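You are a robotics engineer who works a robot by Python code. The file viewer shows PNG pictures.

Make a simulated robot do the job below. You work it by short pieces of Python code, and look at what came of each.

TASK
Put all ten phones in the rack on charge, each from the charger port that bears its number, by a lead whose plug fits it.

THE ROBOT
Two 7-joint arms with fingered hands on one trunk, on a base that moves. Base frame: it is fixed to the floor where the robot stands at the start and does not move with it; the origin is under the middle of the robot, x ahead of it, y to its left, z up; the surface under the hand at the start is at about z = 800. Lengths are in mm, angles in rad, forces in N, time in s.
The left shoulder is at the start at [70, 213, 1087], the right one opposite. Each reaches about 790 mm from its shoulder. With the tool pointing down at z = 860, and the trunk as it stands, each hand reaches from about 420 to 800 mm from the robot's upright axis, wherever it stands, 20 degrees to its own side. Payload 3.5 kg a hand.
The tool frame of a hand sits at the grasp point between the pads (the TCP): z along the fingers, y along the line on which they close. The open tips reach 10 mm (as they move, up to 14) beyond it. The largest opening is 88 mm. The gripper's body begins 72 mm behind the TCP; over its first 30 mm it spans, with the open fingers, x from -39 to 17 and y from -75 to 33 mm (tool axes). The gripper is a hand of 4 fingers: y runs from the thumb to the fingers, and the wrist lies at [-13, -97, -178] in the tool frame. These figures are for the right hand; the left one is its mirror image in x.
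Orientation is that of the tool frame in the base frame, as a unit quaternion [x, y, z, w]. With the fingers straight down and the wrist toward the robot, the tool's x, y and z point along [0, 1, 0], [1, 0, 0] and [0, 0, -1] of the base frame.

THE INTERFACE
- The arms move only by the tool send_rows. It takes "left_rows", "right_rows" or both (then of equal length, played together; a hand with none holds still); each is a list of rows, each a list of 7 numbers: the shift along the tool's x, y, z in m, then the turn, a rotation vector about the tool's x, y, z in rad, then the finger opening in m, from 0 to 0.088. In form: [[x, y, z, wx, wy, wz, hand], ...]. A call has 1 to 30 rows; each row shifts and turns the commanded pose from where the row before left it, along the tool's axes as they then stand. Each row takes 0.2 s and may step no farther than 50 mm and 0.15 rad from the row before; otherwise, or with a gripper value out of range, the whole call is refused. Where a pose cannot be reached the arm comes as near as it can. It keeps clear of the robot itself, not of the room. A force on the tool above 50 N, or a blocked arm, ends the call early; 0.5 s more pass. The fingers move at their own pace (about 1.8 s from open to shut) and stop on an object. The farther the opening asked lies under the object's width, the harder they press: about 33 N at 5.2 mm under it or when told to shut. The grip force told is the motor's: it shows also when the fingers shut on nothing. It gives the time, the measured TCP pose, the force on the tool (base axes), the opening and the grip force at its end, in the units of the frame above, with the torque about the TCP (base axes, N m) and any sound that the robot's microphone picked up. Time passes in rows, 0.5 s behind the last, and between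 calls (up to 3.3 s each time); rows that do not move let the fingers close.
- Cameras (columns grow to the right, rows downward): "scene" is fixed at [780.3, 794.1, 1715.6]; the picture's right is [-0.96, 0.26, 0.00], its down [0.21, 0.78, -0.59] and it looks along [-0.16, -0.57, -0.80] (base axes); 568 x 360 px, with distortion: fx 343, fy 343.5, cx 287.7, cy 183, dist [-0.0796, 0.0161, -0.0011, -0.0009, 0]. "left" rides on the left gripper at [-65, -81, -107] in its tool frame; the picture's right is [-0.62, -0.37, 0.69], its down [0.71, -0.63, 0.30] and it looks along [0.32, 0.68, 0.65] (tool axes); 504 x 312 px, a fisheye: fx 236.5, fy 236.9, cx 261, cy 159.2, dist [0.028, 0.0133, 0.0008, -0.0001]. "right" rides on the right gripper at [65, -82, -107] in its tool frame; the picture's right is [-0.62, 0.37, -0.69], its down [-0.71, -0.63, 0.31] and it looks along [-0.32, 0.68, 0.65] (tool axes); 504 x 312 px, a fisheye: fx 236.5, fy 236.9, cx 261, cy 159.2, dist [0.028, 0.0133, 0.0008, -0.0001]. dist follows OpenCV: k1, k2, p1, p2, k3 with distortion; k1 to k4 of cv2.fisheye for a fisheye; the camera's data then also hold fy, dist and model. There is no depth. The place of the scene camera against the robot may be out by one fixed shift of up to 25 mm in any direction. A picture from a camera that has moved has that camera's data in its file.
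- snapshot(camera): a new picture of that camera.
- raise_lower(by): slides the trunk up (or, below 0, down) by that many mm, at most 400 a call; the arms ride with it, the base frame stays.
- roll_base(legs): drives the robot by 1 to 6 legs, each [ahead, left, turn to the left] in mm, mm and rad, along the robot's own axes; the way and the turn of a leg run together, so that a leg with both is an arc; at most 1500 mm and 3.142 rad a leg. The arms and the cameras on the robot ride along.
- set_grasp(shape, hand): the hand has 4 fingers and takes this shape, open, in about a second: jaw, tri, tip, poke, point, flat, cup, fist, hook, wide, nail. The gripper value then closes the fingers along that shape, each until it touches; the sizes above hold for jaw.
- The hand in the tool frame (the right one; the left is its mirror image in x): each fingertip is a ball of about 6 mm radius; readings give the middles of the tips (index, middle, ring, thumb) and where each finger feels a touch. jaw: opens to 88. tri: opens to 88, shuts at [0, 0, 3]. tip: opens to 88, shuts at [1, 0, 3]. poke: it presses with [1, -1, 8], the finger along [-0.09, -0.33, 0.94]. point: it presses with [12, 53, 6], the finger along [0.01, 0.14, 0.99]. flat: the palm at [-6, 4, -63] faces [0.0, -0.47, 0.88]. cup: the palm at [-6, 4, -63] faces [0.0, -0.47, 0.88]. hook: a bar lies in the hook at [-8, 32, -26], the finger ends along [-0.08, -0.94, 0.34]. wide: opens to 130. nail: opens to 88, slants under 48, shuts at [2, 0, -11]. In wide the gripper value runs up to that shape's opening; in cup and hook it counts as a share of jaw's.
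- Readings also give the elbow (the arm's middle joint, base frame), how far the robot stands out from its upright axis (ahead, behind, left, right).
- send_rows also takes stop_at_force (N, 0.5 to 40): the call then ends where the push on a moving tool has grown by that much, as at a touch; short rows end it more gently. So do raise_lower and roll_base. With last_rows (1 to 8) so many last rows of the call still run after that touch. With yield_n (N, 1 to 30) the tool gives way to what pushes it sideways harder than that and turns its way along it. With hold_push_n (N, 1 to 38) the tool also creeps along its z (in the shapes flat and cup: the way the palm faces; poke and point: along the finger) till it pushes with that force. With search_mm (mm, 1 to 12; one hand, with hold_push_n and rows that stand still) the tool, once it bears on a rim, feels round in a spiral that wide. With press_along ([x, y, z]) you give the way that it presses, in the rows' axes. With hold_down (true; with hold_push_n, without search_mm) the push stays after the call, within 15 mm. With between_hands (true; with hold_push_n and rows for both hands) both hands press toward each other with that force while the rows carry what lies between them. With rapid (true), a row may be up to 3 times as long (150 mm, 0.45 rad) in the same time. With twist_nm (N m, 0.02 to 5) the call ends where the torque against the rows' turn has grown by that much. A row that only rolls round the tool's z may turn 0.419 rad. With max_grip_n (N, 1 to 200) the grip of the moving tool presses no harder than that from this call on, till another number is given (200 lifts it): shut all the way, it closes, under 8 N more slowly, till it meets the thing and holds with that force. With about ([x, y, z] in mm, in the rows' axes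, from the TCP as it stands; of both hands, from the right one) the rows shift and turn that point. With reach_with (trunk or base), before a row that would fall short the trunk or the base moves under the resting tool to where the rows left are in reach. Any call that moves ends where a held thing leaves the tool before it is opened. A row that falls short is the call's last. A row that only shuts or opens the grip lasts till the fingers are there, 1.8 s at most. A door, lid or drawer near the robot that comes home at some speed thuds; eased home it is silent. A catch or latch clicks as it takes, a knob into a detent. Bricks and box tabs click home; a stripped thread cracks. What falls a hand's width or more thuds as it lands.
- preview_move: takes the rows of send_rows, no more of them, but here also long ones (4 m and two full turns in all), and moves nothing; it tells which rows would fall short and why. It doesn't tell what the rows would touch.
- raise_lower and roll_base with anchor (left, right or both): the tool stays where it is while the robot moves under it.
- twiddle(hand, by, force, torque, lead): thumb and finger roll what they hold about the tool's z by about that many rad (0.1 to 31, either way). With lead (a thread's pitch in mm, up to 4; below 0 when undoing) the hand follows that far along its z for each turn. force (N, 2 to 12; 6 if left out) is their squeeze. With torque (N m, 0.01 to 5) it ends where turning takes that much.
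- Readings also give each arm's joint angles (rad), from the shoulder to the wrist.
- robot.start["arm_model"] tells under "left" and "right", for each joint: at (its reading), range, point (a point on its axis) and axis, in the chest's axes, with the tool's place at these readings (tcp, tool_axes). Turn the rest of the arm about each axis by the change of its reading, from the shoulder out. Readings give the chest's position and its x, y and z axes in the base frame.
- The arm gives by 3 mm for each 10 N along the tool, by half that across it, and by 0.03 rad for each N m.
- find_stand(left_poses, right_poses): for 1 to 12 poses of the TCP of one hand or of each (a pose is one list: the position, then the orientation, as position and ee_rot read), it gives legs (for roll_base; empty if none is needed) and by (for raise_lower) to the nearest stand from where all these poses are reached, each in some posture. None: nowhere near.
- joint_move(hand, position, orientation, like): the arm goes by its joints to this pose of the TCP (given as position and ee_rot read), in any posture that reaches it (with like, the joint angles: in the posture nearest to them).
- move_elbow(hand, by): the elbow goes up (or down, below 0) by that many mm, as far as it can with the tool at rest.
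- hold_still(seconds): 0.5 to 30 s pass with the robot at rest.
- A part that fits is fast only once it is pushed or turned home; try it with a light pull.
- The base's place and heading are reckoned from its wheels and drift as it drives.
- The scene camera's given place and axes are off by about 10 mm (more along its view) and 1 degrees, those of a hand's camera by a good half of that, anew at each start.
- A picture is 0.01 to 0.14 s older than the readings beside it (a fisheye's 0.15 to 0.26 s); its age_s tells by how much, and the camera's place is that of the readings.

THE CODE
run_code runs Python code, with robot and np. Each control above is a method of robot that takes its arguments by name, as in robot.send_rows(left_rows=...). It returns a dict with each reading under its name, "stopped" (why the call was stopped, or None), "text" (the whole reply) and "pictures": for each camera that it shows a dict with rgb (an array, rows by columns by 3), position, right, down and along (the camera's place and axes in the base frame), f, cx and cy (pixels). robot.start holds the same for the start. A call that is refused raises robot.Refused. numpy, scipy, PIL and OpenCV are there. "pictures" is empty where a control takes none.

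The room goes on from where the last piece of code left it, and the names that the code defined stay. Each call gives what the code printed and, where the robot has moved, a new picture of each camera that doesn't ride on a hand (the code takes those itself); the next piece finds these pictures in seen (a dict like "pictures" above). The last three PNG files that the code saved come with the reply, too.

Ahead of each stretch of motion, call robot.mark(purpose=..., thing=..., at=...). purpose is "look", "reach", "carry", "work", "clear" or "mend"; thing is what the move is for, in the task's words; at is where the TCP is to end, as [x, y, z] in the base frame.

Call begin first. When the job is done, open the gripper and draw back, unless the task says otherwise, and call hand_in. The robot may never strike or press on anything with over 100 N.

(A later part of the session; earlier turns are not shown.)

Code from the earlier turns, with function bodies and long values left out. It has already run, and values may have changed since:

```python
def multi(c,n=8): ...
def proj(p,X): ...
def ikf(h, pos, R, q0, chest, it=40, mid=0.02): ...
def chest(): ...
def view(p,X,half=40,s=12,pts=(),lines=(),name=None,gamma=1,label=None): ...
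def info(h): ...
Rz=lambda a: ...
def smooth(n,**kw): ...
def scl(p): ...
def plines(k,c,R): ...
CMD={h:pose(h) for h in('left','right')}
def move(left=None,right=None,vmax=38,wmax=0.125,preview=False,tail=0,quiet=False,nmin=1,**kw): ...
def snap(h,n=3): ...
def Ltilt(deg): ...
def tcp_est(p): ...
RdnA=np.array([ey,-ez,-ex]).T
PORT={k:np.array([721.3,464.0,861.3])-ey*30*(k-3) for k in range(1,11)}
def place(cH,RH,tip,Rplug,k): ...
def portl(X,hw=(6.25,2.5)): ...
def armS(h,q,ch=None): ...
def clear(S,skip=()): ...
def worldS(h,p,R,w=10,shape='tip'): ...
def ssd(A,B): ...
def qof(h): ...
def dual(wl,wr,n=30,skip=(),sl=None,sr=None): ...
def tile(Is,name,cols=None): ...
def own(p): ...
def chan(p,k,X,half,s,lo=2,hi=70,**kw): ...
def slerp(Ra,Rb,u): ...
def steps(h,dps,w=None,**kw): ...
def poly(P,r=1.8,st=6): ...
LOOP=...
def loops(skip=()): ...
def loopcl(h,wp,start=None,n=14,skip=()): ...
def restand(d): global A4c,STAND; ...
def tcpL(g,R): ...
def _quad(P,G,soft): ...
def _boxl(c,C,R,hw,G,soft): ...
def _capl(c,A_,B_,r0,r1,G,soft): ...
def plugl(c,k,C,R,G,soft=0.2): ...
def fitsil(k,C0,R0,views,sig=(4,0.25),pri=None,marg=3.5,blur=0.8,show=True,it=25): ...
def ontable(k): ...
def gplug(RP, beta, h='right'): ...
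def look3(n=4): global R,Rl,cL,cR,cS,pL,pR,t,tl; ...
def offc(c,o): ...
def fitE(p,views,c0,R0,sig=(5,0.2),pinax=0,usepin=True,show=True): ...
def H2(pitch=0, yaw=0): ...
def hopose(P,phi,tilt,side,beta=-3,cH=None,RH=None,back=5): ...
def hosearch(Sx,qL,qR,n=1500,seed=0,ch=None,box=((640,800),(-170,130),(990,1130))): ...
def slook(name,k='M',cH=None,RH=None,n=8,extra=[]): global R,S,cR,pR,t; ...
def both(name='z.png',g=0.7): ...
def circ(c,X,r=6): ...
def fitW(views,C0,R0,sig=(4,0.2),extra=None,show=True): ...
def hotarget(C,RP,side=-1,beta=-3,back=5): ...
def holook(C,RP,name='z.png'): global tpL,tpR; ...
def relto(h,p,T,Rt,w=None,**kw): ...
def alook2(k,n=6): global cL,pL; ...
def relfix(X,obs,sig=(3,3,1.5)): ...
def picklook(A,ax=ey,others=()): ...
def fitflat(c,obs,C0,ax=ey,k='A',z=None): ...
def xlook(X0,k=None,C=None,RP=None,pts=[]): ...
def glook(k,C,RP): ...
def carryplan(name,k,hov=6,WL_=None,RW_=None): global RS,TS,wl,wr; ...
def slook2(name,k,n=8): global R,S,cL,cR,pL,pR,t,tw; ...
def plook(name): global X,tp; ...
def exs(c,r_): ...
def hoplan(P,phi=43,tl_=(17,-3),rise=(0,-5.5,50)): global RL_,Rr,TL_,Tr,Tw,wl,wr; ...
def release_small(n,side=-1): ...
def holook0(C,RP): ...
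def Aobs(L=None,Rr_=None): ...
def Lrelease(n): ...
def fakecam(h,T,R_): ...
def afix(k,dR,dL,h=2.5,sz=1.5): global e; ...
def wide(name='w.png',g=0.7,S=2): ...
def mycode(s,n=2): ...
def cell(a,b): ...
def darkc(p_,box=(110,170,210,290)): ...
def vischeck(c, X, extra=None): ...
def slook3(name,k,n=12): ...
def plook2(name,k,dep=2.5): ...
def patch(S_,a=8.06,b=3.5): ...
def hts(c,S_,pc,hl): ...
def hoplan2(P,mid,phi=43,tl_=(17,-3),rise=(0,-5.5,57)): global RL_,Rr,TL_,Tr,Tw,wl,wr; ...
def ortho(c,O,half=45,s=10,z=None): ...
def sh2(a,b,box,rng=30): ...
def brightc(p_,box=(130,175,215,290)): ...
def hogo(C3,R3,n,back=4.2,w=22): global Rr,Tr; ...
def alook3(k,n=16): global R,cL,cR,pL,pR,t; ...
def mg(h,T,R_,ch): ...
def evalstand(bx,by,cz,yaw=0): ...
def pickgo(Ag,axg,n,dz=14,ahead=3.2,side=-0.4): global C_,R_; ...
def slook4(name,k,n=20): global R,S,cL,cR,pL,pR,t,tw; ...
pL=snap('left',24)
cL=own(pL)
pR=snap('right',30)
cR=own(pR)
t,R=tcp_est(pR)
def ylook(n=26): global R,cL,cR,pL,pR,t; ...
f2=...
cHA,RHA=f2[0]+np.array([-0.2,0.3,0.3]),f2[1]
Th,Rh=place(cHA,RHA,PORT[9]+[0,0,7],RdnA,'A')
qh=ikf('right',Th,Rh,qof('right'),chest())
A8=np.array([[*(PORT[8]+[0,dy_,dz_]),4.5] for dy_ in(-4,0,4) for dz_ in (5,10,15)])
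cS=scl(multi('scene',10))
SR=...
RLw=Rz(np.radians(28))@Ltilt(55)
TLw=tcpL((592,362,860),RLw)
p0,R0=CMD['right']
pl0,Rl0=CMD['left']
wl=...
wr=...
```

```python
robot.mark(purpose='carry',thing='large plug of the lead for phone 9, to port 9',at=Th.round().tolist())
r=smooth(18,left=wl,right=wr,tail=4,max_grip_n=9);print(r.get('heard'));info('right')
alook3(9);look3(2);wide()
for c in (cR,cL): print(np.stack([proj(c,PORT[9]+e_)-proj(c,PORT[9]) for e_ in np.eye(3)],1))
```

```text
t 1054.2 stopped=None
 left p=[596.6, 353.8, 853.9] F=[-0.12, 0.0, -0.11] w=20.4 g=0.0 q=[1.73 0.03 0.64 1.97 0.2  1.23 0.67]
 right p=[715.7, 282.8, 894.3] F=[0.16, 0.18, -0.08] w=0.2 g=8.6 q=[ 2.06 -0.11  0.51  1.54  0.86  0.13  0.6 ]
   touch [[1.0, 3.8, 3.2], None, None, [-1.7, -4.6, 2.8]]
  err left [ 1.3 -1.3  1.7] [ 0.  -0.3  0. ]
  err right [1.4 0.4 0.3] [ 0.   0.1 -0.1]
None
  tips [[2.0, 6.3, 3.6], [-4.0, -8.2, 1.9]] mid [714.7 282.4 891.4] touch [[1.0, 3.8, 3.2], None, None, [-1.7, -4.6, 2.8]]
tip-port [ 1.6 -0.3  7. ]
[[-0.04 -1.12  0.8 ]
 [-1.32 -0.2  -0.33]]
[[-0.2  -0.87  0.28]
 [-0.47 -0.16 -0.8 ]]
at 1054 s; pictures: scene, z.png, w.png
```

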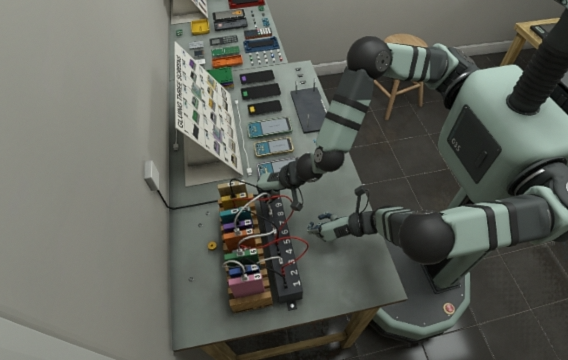

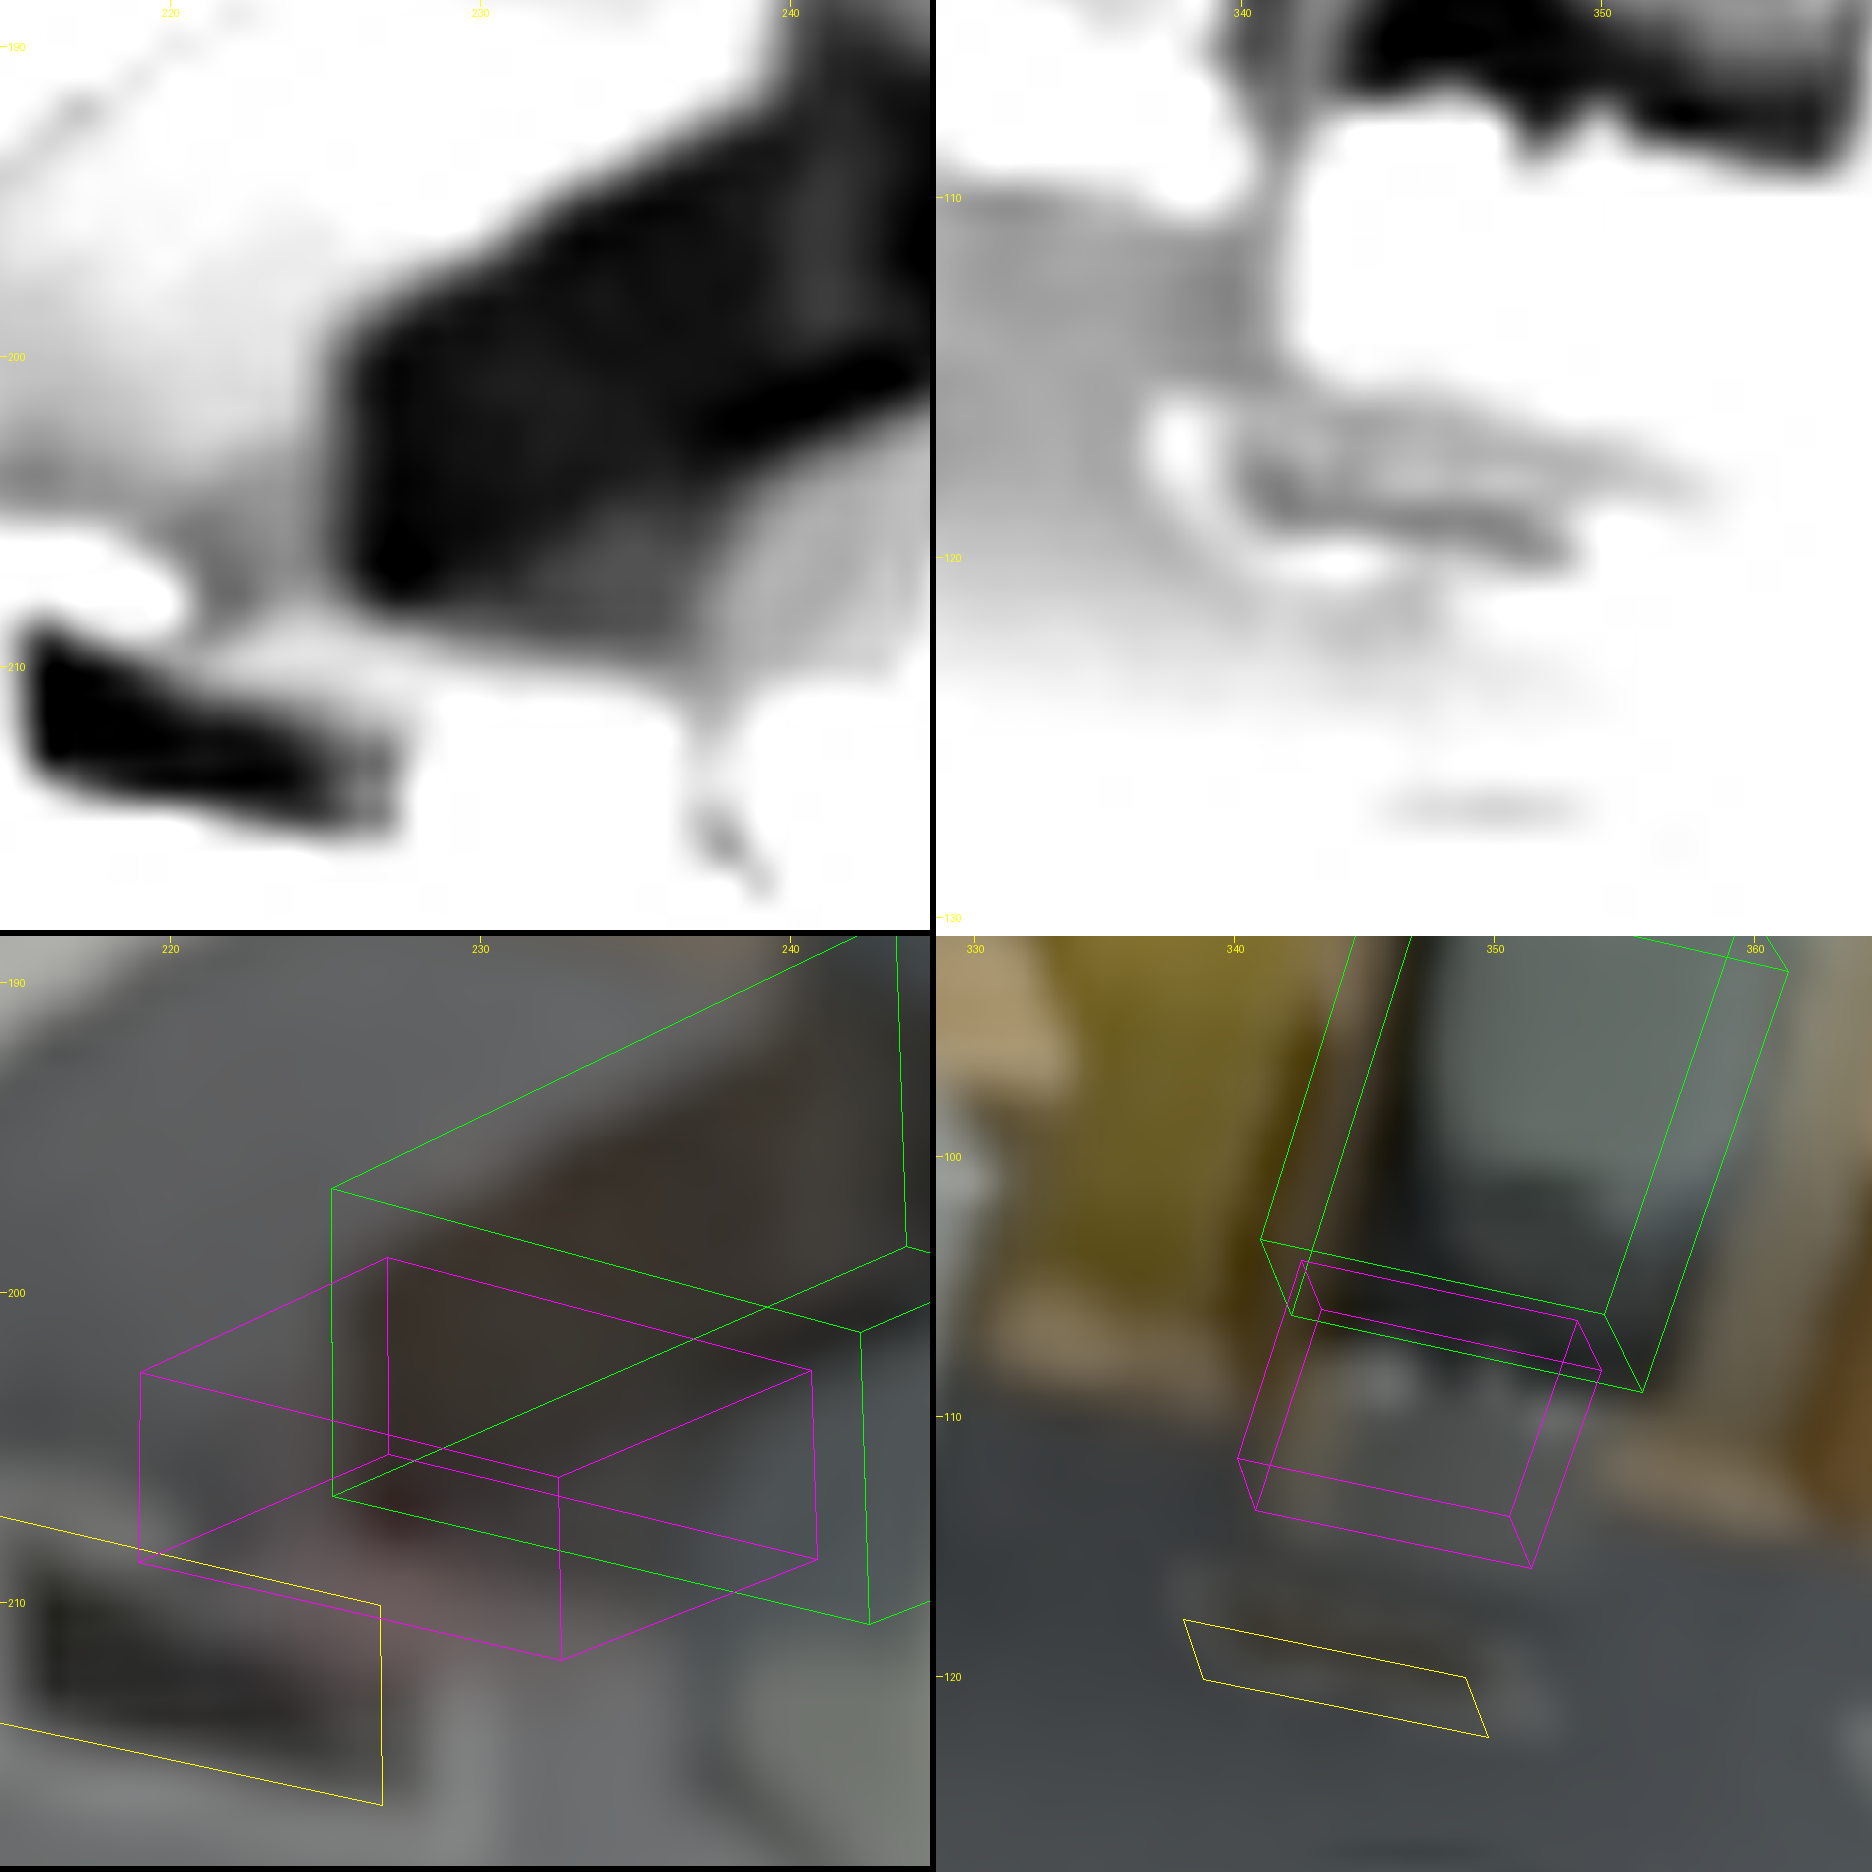

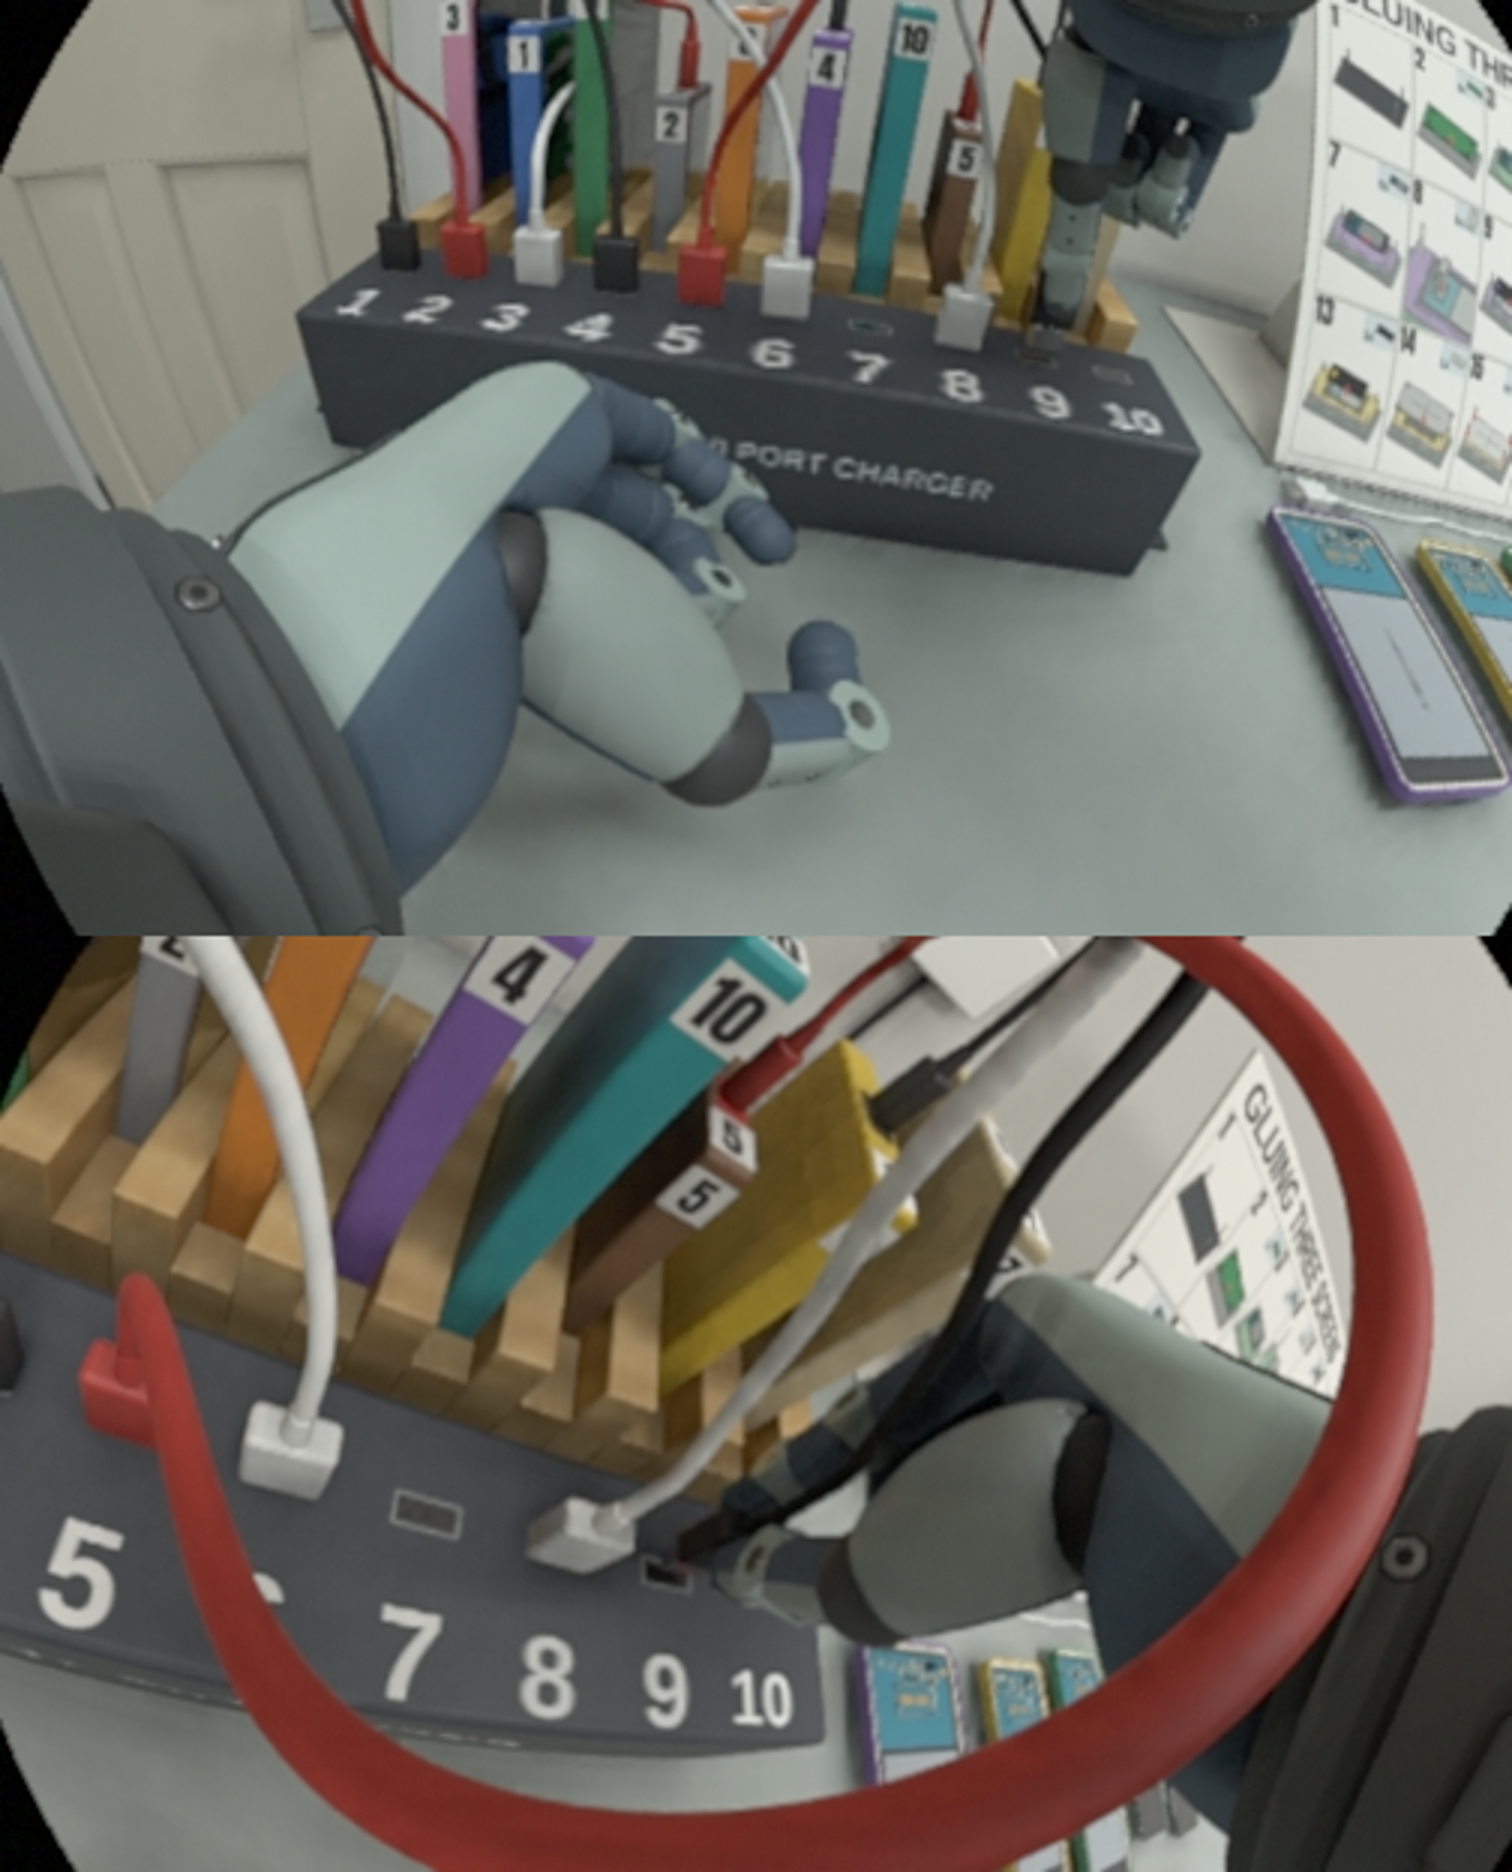

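```python
e=afix(9,(-1.6,1.6),(-0.1,1.8),sz=1.2)
robot.mark(purpose='work',thing='large plug into charger port 9',at=(Th-[0,0,16]).round().tolist())
r=steps('right',[[-e[0]/2,-e[1]/2,-(e[2]-1.6)/2]]*2+[[0,0,0]]*4,0)
def alook4(k,n=18):
    global pR,cR,pL,cL,t,R
    pR=snap('right',n);cR=own(pR);pL=snap('left',n);cL=own(pL);t,R=tcp_est(pR);X=PORT[k]+[0,0,3];ls=[portl(PORT[k])]+plines('A',t+R@cHA,R@RHA)
    print('tip-port',(t+R@(cHA+RHA[:,1]*18.5)-PORT[k]).round(1),'port px',proj(cR,PORT[k]).round(1),proj(cL,PORT[k]).round(1))
    tile([chan(cR,(.2,.5,.3),(228,205),15,31,lo=1,hi=105),chan(cL,(.3,.4,.3),X,13,36,lo=10,hi=80),view(cR,(228,205),15,31,gamma=0.5,lines=ls),view(cL,X,13,36,gamma=0.5,lines=ls)],'z.png',2)
alook4(9)
```

```text
fix [-0.9  0.1 -1.6] sd [0.4 0.4 0.5] res [ 0.5  0.2 -0.6 -0.3]
e [ 0.7 -0.2  5.4]
t 1055.5 stopped=None
 right p=[715.8, 282.1, 890.9] F=[-0.06, -0.12, 0.33] w=0.2 g=9.2 q=[ 2.05 -0.11  0.51  1.55  0.86  0.13  0.61]
   touch [[0.2, 3.0, 4.1], None, None, [-1.8, -3.5, 3.1]]
  tips [[2.0, 6.3, 3.6], [-4.0, -8.2, 1.9]] mid [714.8 281.7 888. ] touch [[0.2, 3.0, 4.1], None, None, [-1.8, -3.5, 3.1]]
tip-port [0.9 0.1 4.4] port px [222.4 210.1] [343.6 120.1]
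Traceback (most recent call last):
  File "code615", line 9, in <module>
    alook4(9)
    ~~~~~~^^^
  File "code615", line 8, in alook4
    tile([chan(cR,(.2,.5,.3),(228,205),15,31,lo=1,hi=105),chan(cL,(.3,.4,.3),X,13,36,lo=10,hi=80),view(cR,(228,205),15,31,gamma=0.5,lines=ls),view(cL,X,13,36,gamma=0.5,lines=ls)],'z.png',2)
          ~~~~^^^^^^^^^^^^^^^^^^^^^^^^^^^^^^^^^^^^^^^^^^^
  File "code222", line 4, in chan
    x0,y0=[int(v-half) for v in uv];sub=g[y0:y0+2*half,x0:x0+2*half];l,h_=np.percentile(sub,[lo,hi]);q=dict(p);q['rgb']=np.repeat(np.clip((g-l)/(h_-l)*255,0,255)[:,:,None],3,2);return view(q,X,half,s,**kw)
                                                                          ~~~~~~~~~~~~~^^^^^^^^^^^^^
ValueError: Percentiles must be in the range [0, 100]
at 1056 s; pictures: scene
```

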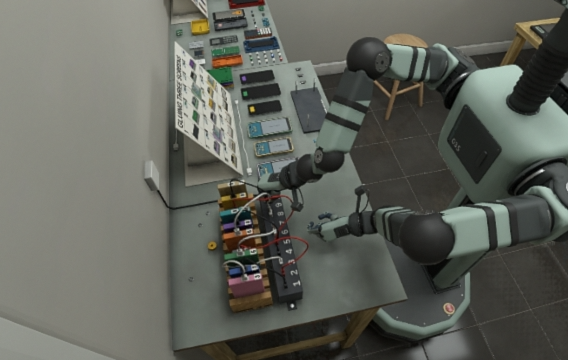

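```python
def alook4(k,n=18):
    global pR,cR,pL,cL,t,R
    pR=snap('right',n);cR=own(pR);pL=snap('left',n);cL=own(pL);t,R=tcp_est(pR);X=PORT[k]+[0,0,3];ls=[portl(PORT[k])]+plines('A',t+R@cHA,R@RHA)
    print('tip-port',(t+R@(cHA+RHA[:,1]*18.5)-PORT[k]).round(1),'port px',proj(cR,PORT[k]).round(1),proj(cL,PORT[k]).round(1))
    tile([chan(cR,(.2,.5,.3),(228,205),15,31,lo=1,hi=96),chan(cL,(.3,.4,.3),X,13,36,lo=12,hi=85),view(cR,(228,205),15,31,gamma=0.5,lines=ls),view(cL,X,13,36,gamma=0.5,lines=ls)],'z.png',2)
alook4(9)
```

```text
tip-port [0.9 0.1 4.4] port px [222.4 210.1] [343.6 120.1]
at 1056 s; pictures: z.png
```

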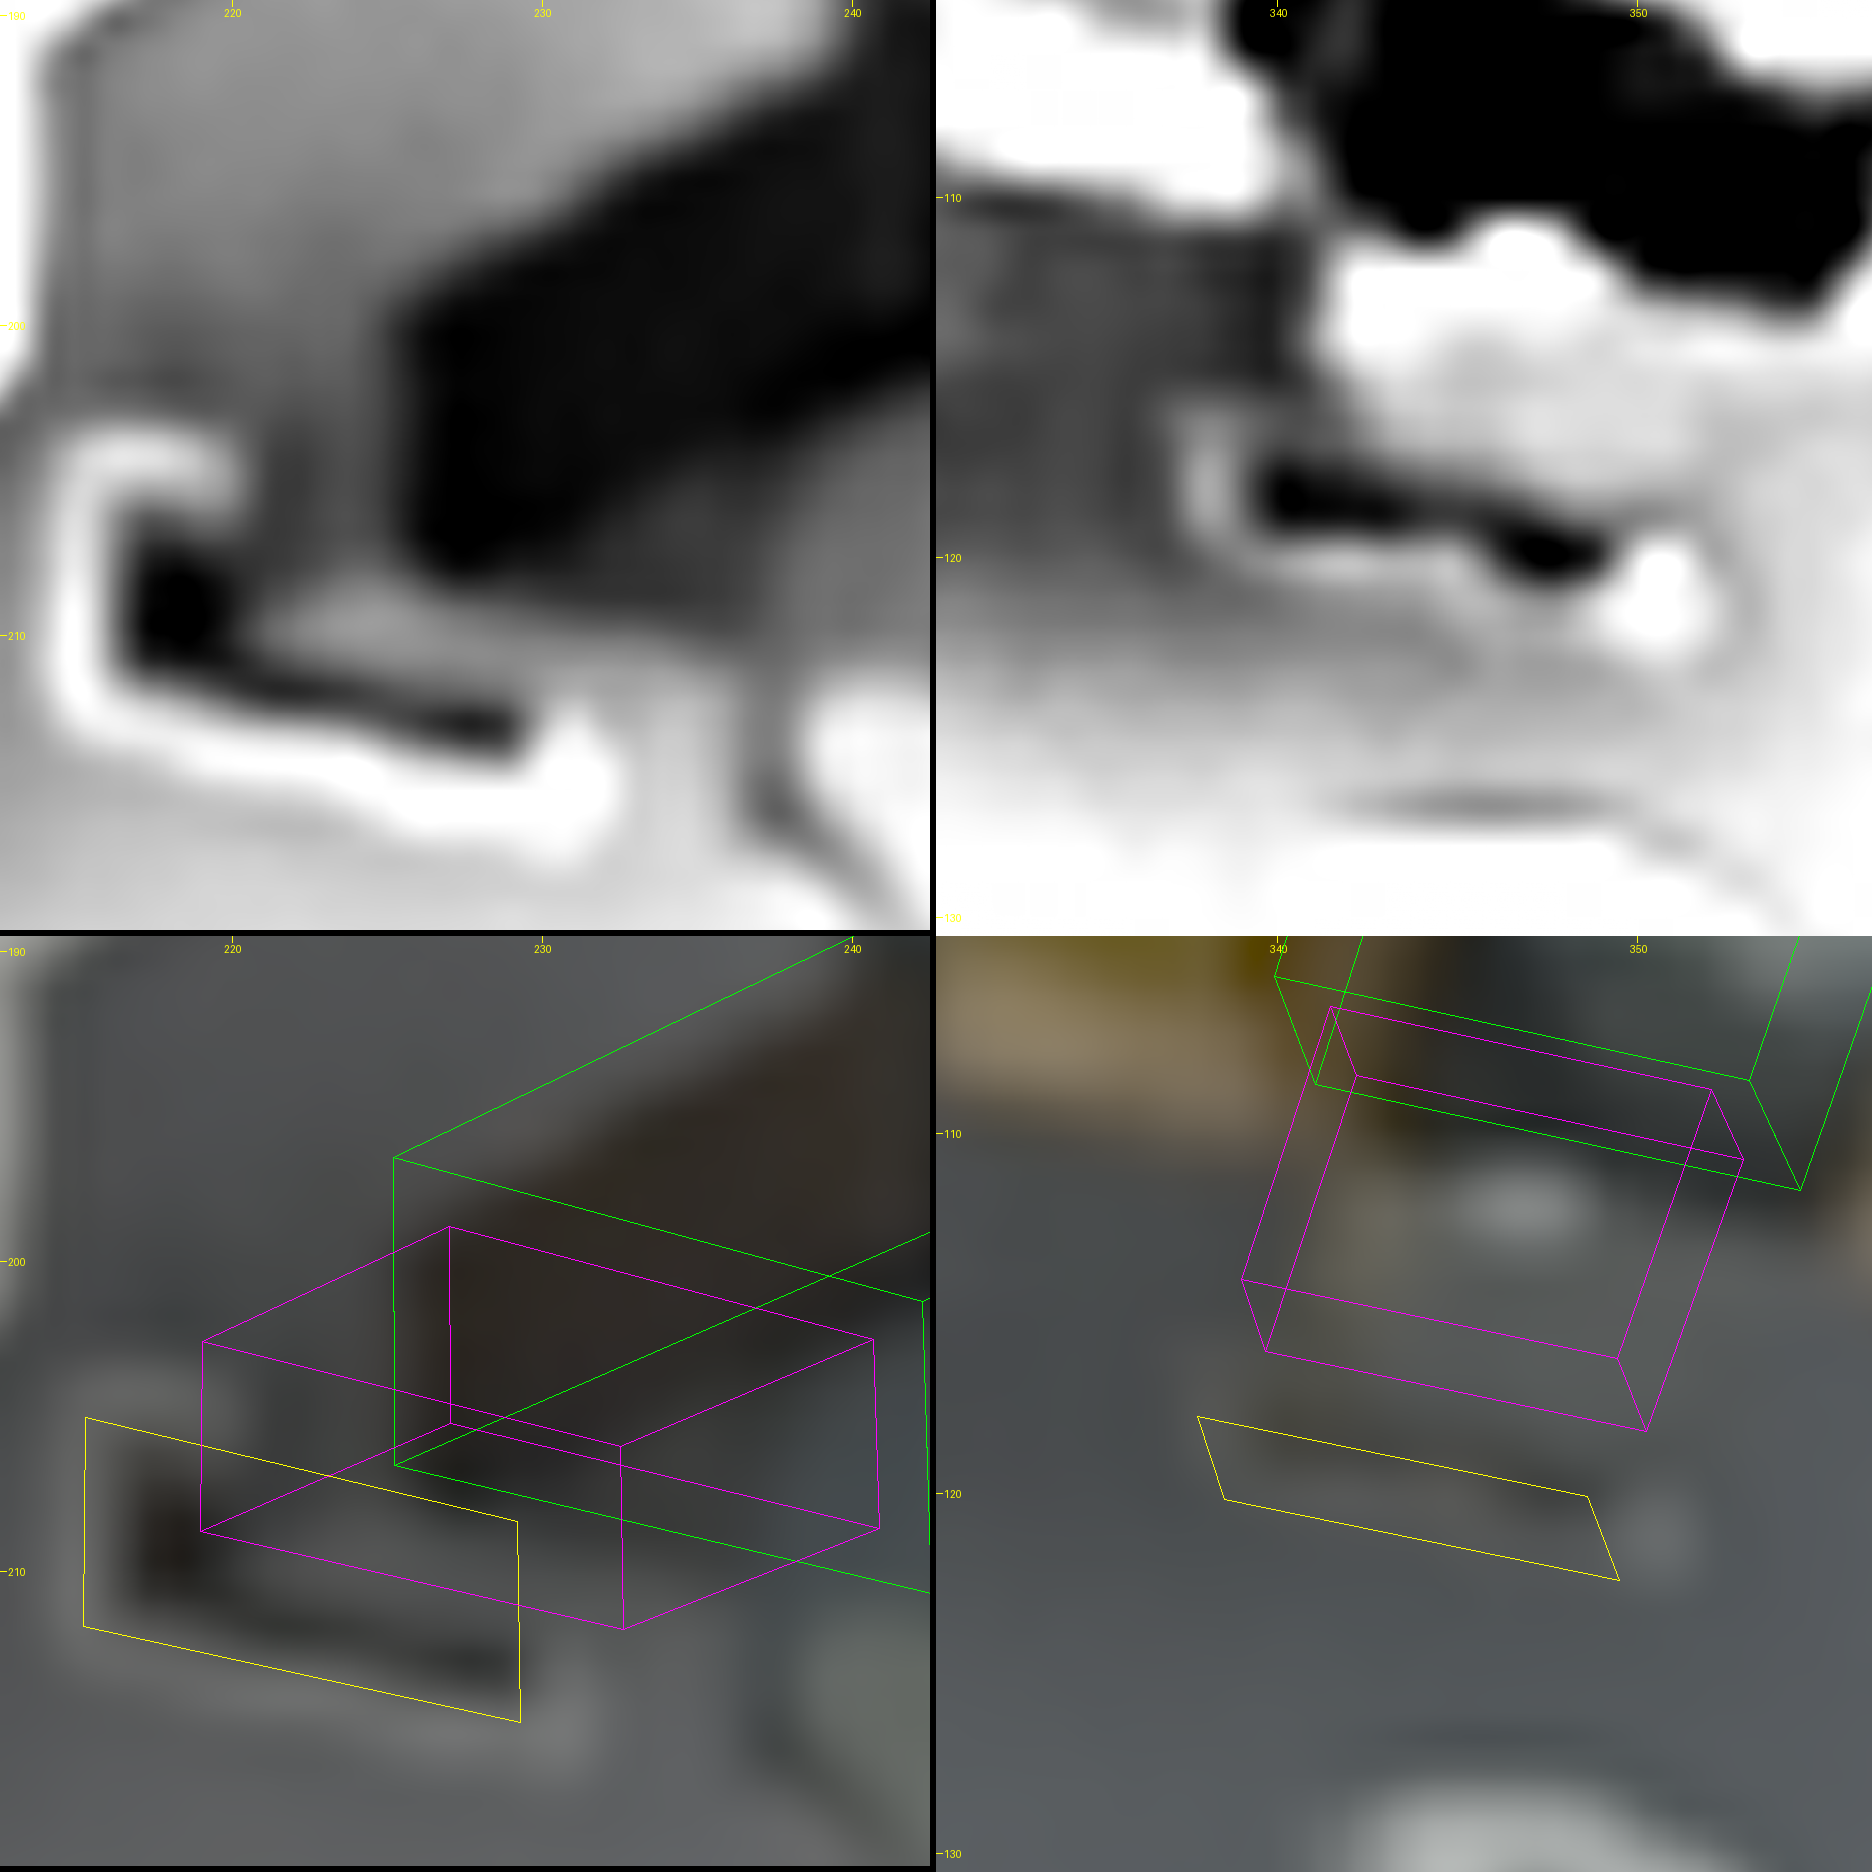

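```python
e=afix(9,(0.0,1.8),(0.4,2.9),sz=2.5)
r=steps('right',[[-e[0]*.45,-e[1]*.45,-0.4]]*2+[[0,0,0]]*4,0);alook4(9)
```

```text
fix [-0.4 -1.7 -2.7] sd [0.4 0.4 0.5] res [-0.8  0.1  1.  -0.7]
e [ 0.5 -1.6  1.7]
t 1056.8 stopped=None
 right p=[713.5, 282.9, 890.5] F=[-0.33, -0.25, 0.89] w=0.2 g=9.0 q=[ 2.05 -0.11  0.51  1.54  0.86  0.13  0.61]
   touch [[0.6, 3.2, 3.8], None, None, [-2.3, -4.2, 3.3]]
  tips [[2.0, 6.3, 3.6], [-4.0, -8.2, 1.9]] mid [712.5 282.5 887.6] touch [[0.6, 3.2, 3.8], None, None, [-2.3, -4.2, 3.3]]
tip-port [-0.3  0.6  2.9] port px [224.1 208. ] [343.6 120.1]
at 1057 s; pictures: scene, z.png
```

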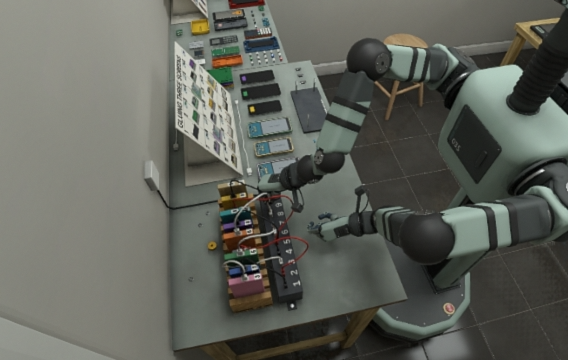

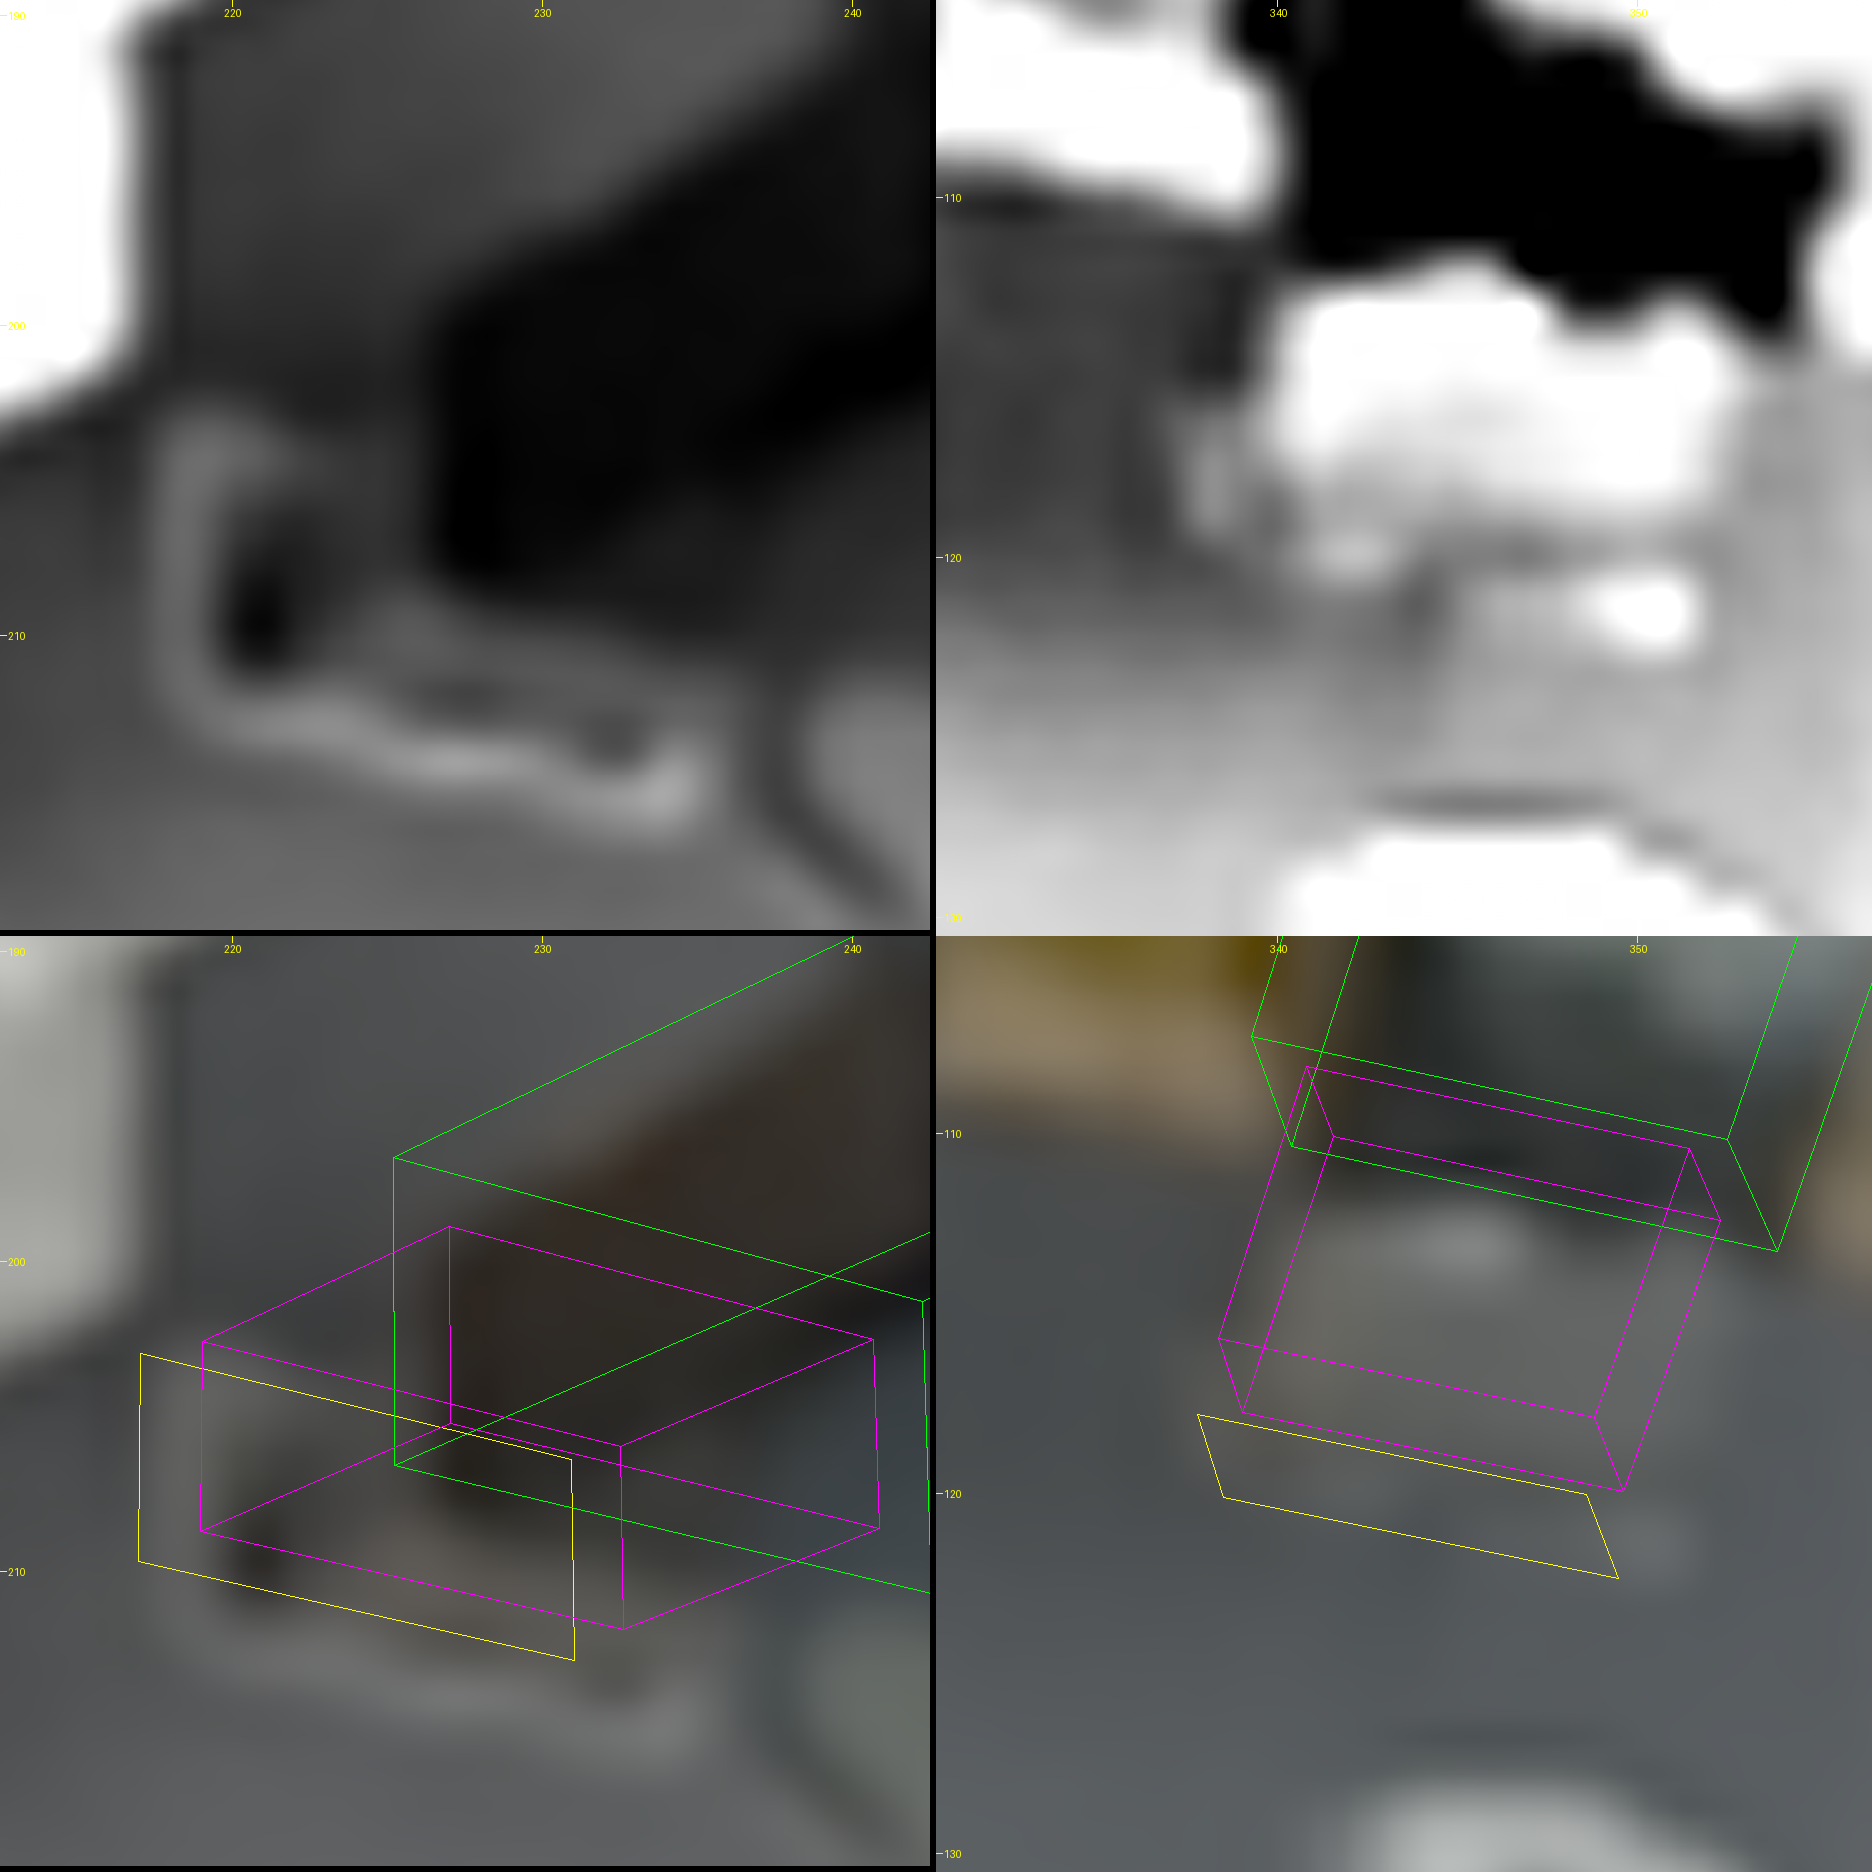

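```python
r=steps('right',[[-0.1,0.3,0.7],[-0.3,0.8,0.1],[0,0,-0.4]]+[[0,0,0]]*4,0);alook4(9)
```

```text
t 1058.3 stopped=None
 right p=[712.3, 284.6, 889.0] F=[0.47, -0.35, 0.07] w=0.2 g=9.5 q=[ 2.05 -0.12  0.51  1.55  0.86  0.13  0.61]
   touch [[1.3, 2.8, 3.8], None, None, [-2.1, -3.6, 2.7]]
  tips [[2.0, 6.3, 3.6], [-4.0, -8.2, 1.9]] mid [711.3 284.3 886.1] touch [[1.3, 2.8, 3.8], None, None, [-2.1, -3.6, 2.7]]
tip-port [-1.2  2.4  2.1] port px [226.8 207. ] [343.6 120.1]
at 1058 s; pictures: scene, z.png
```

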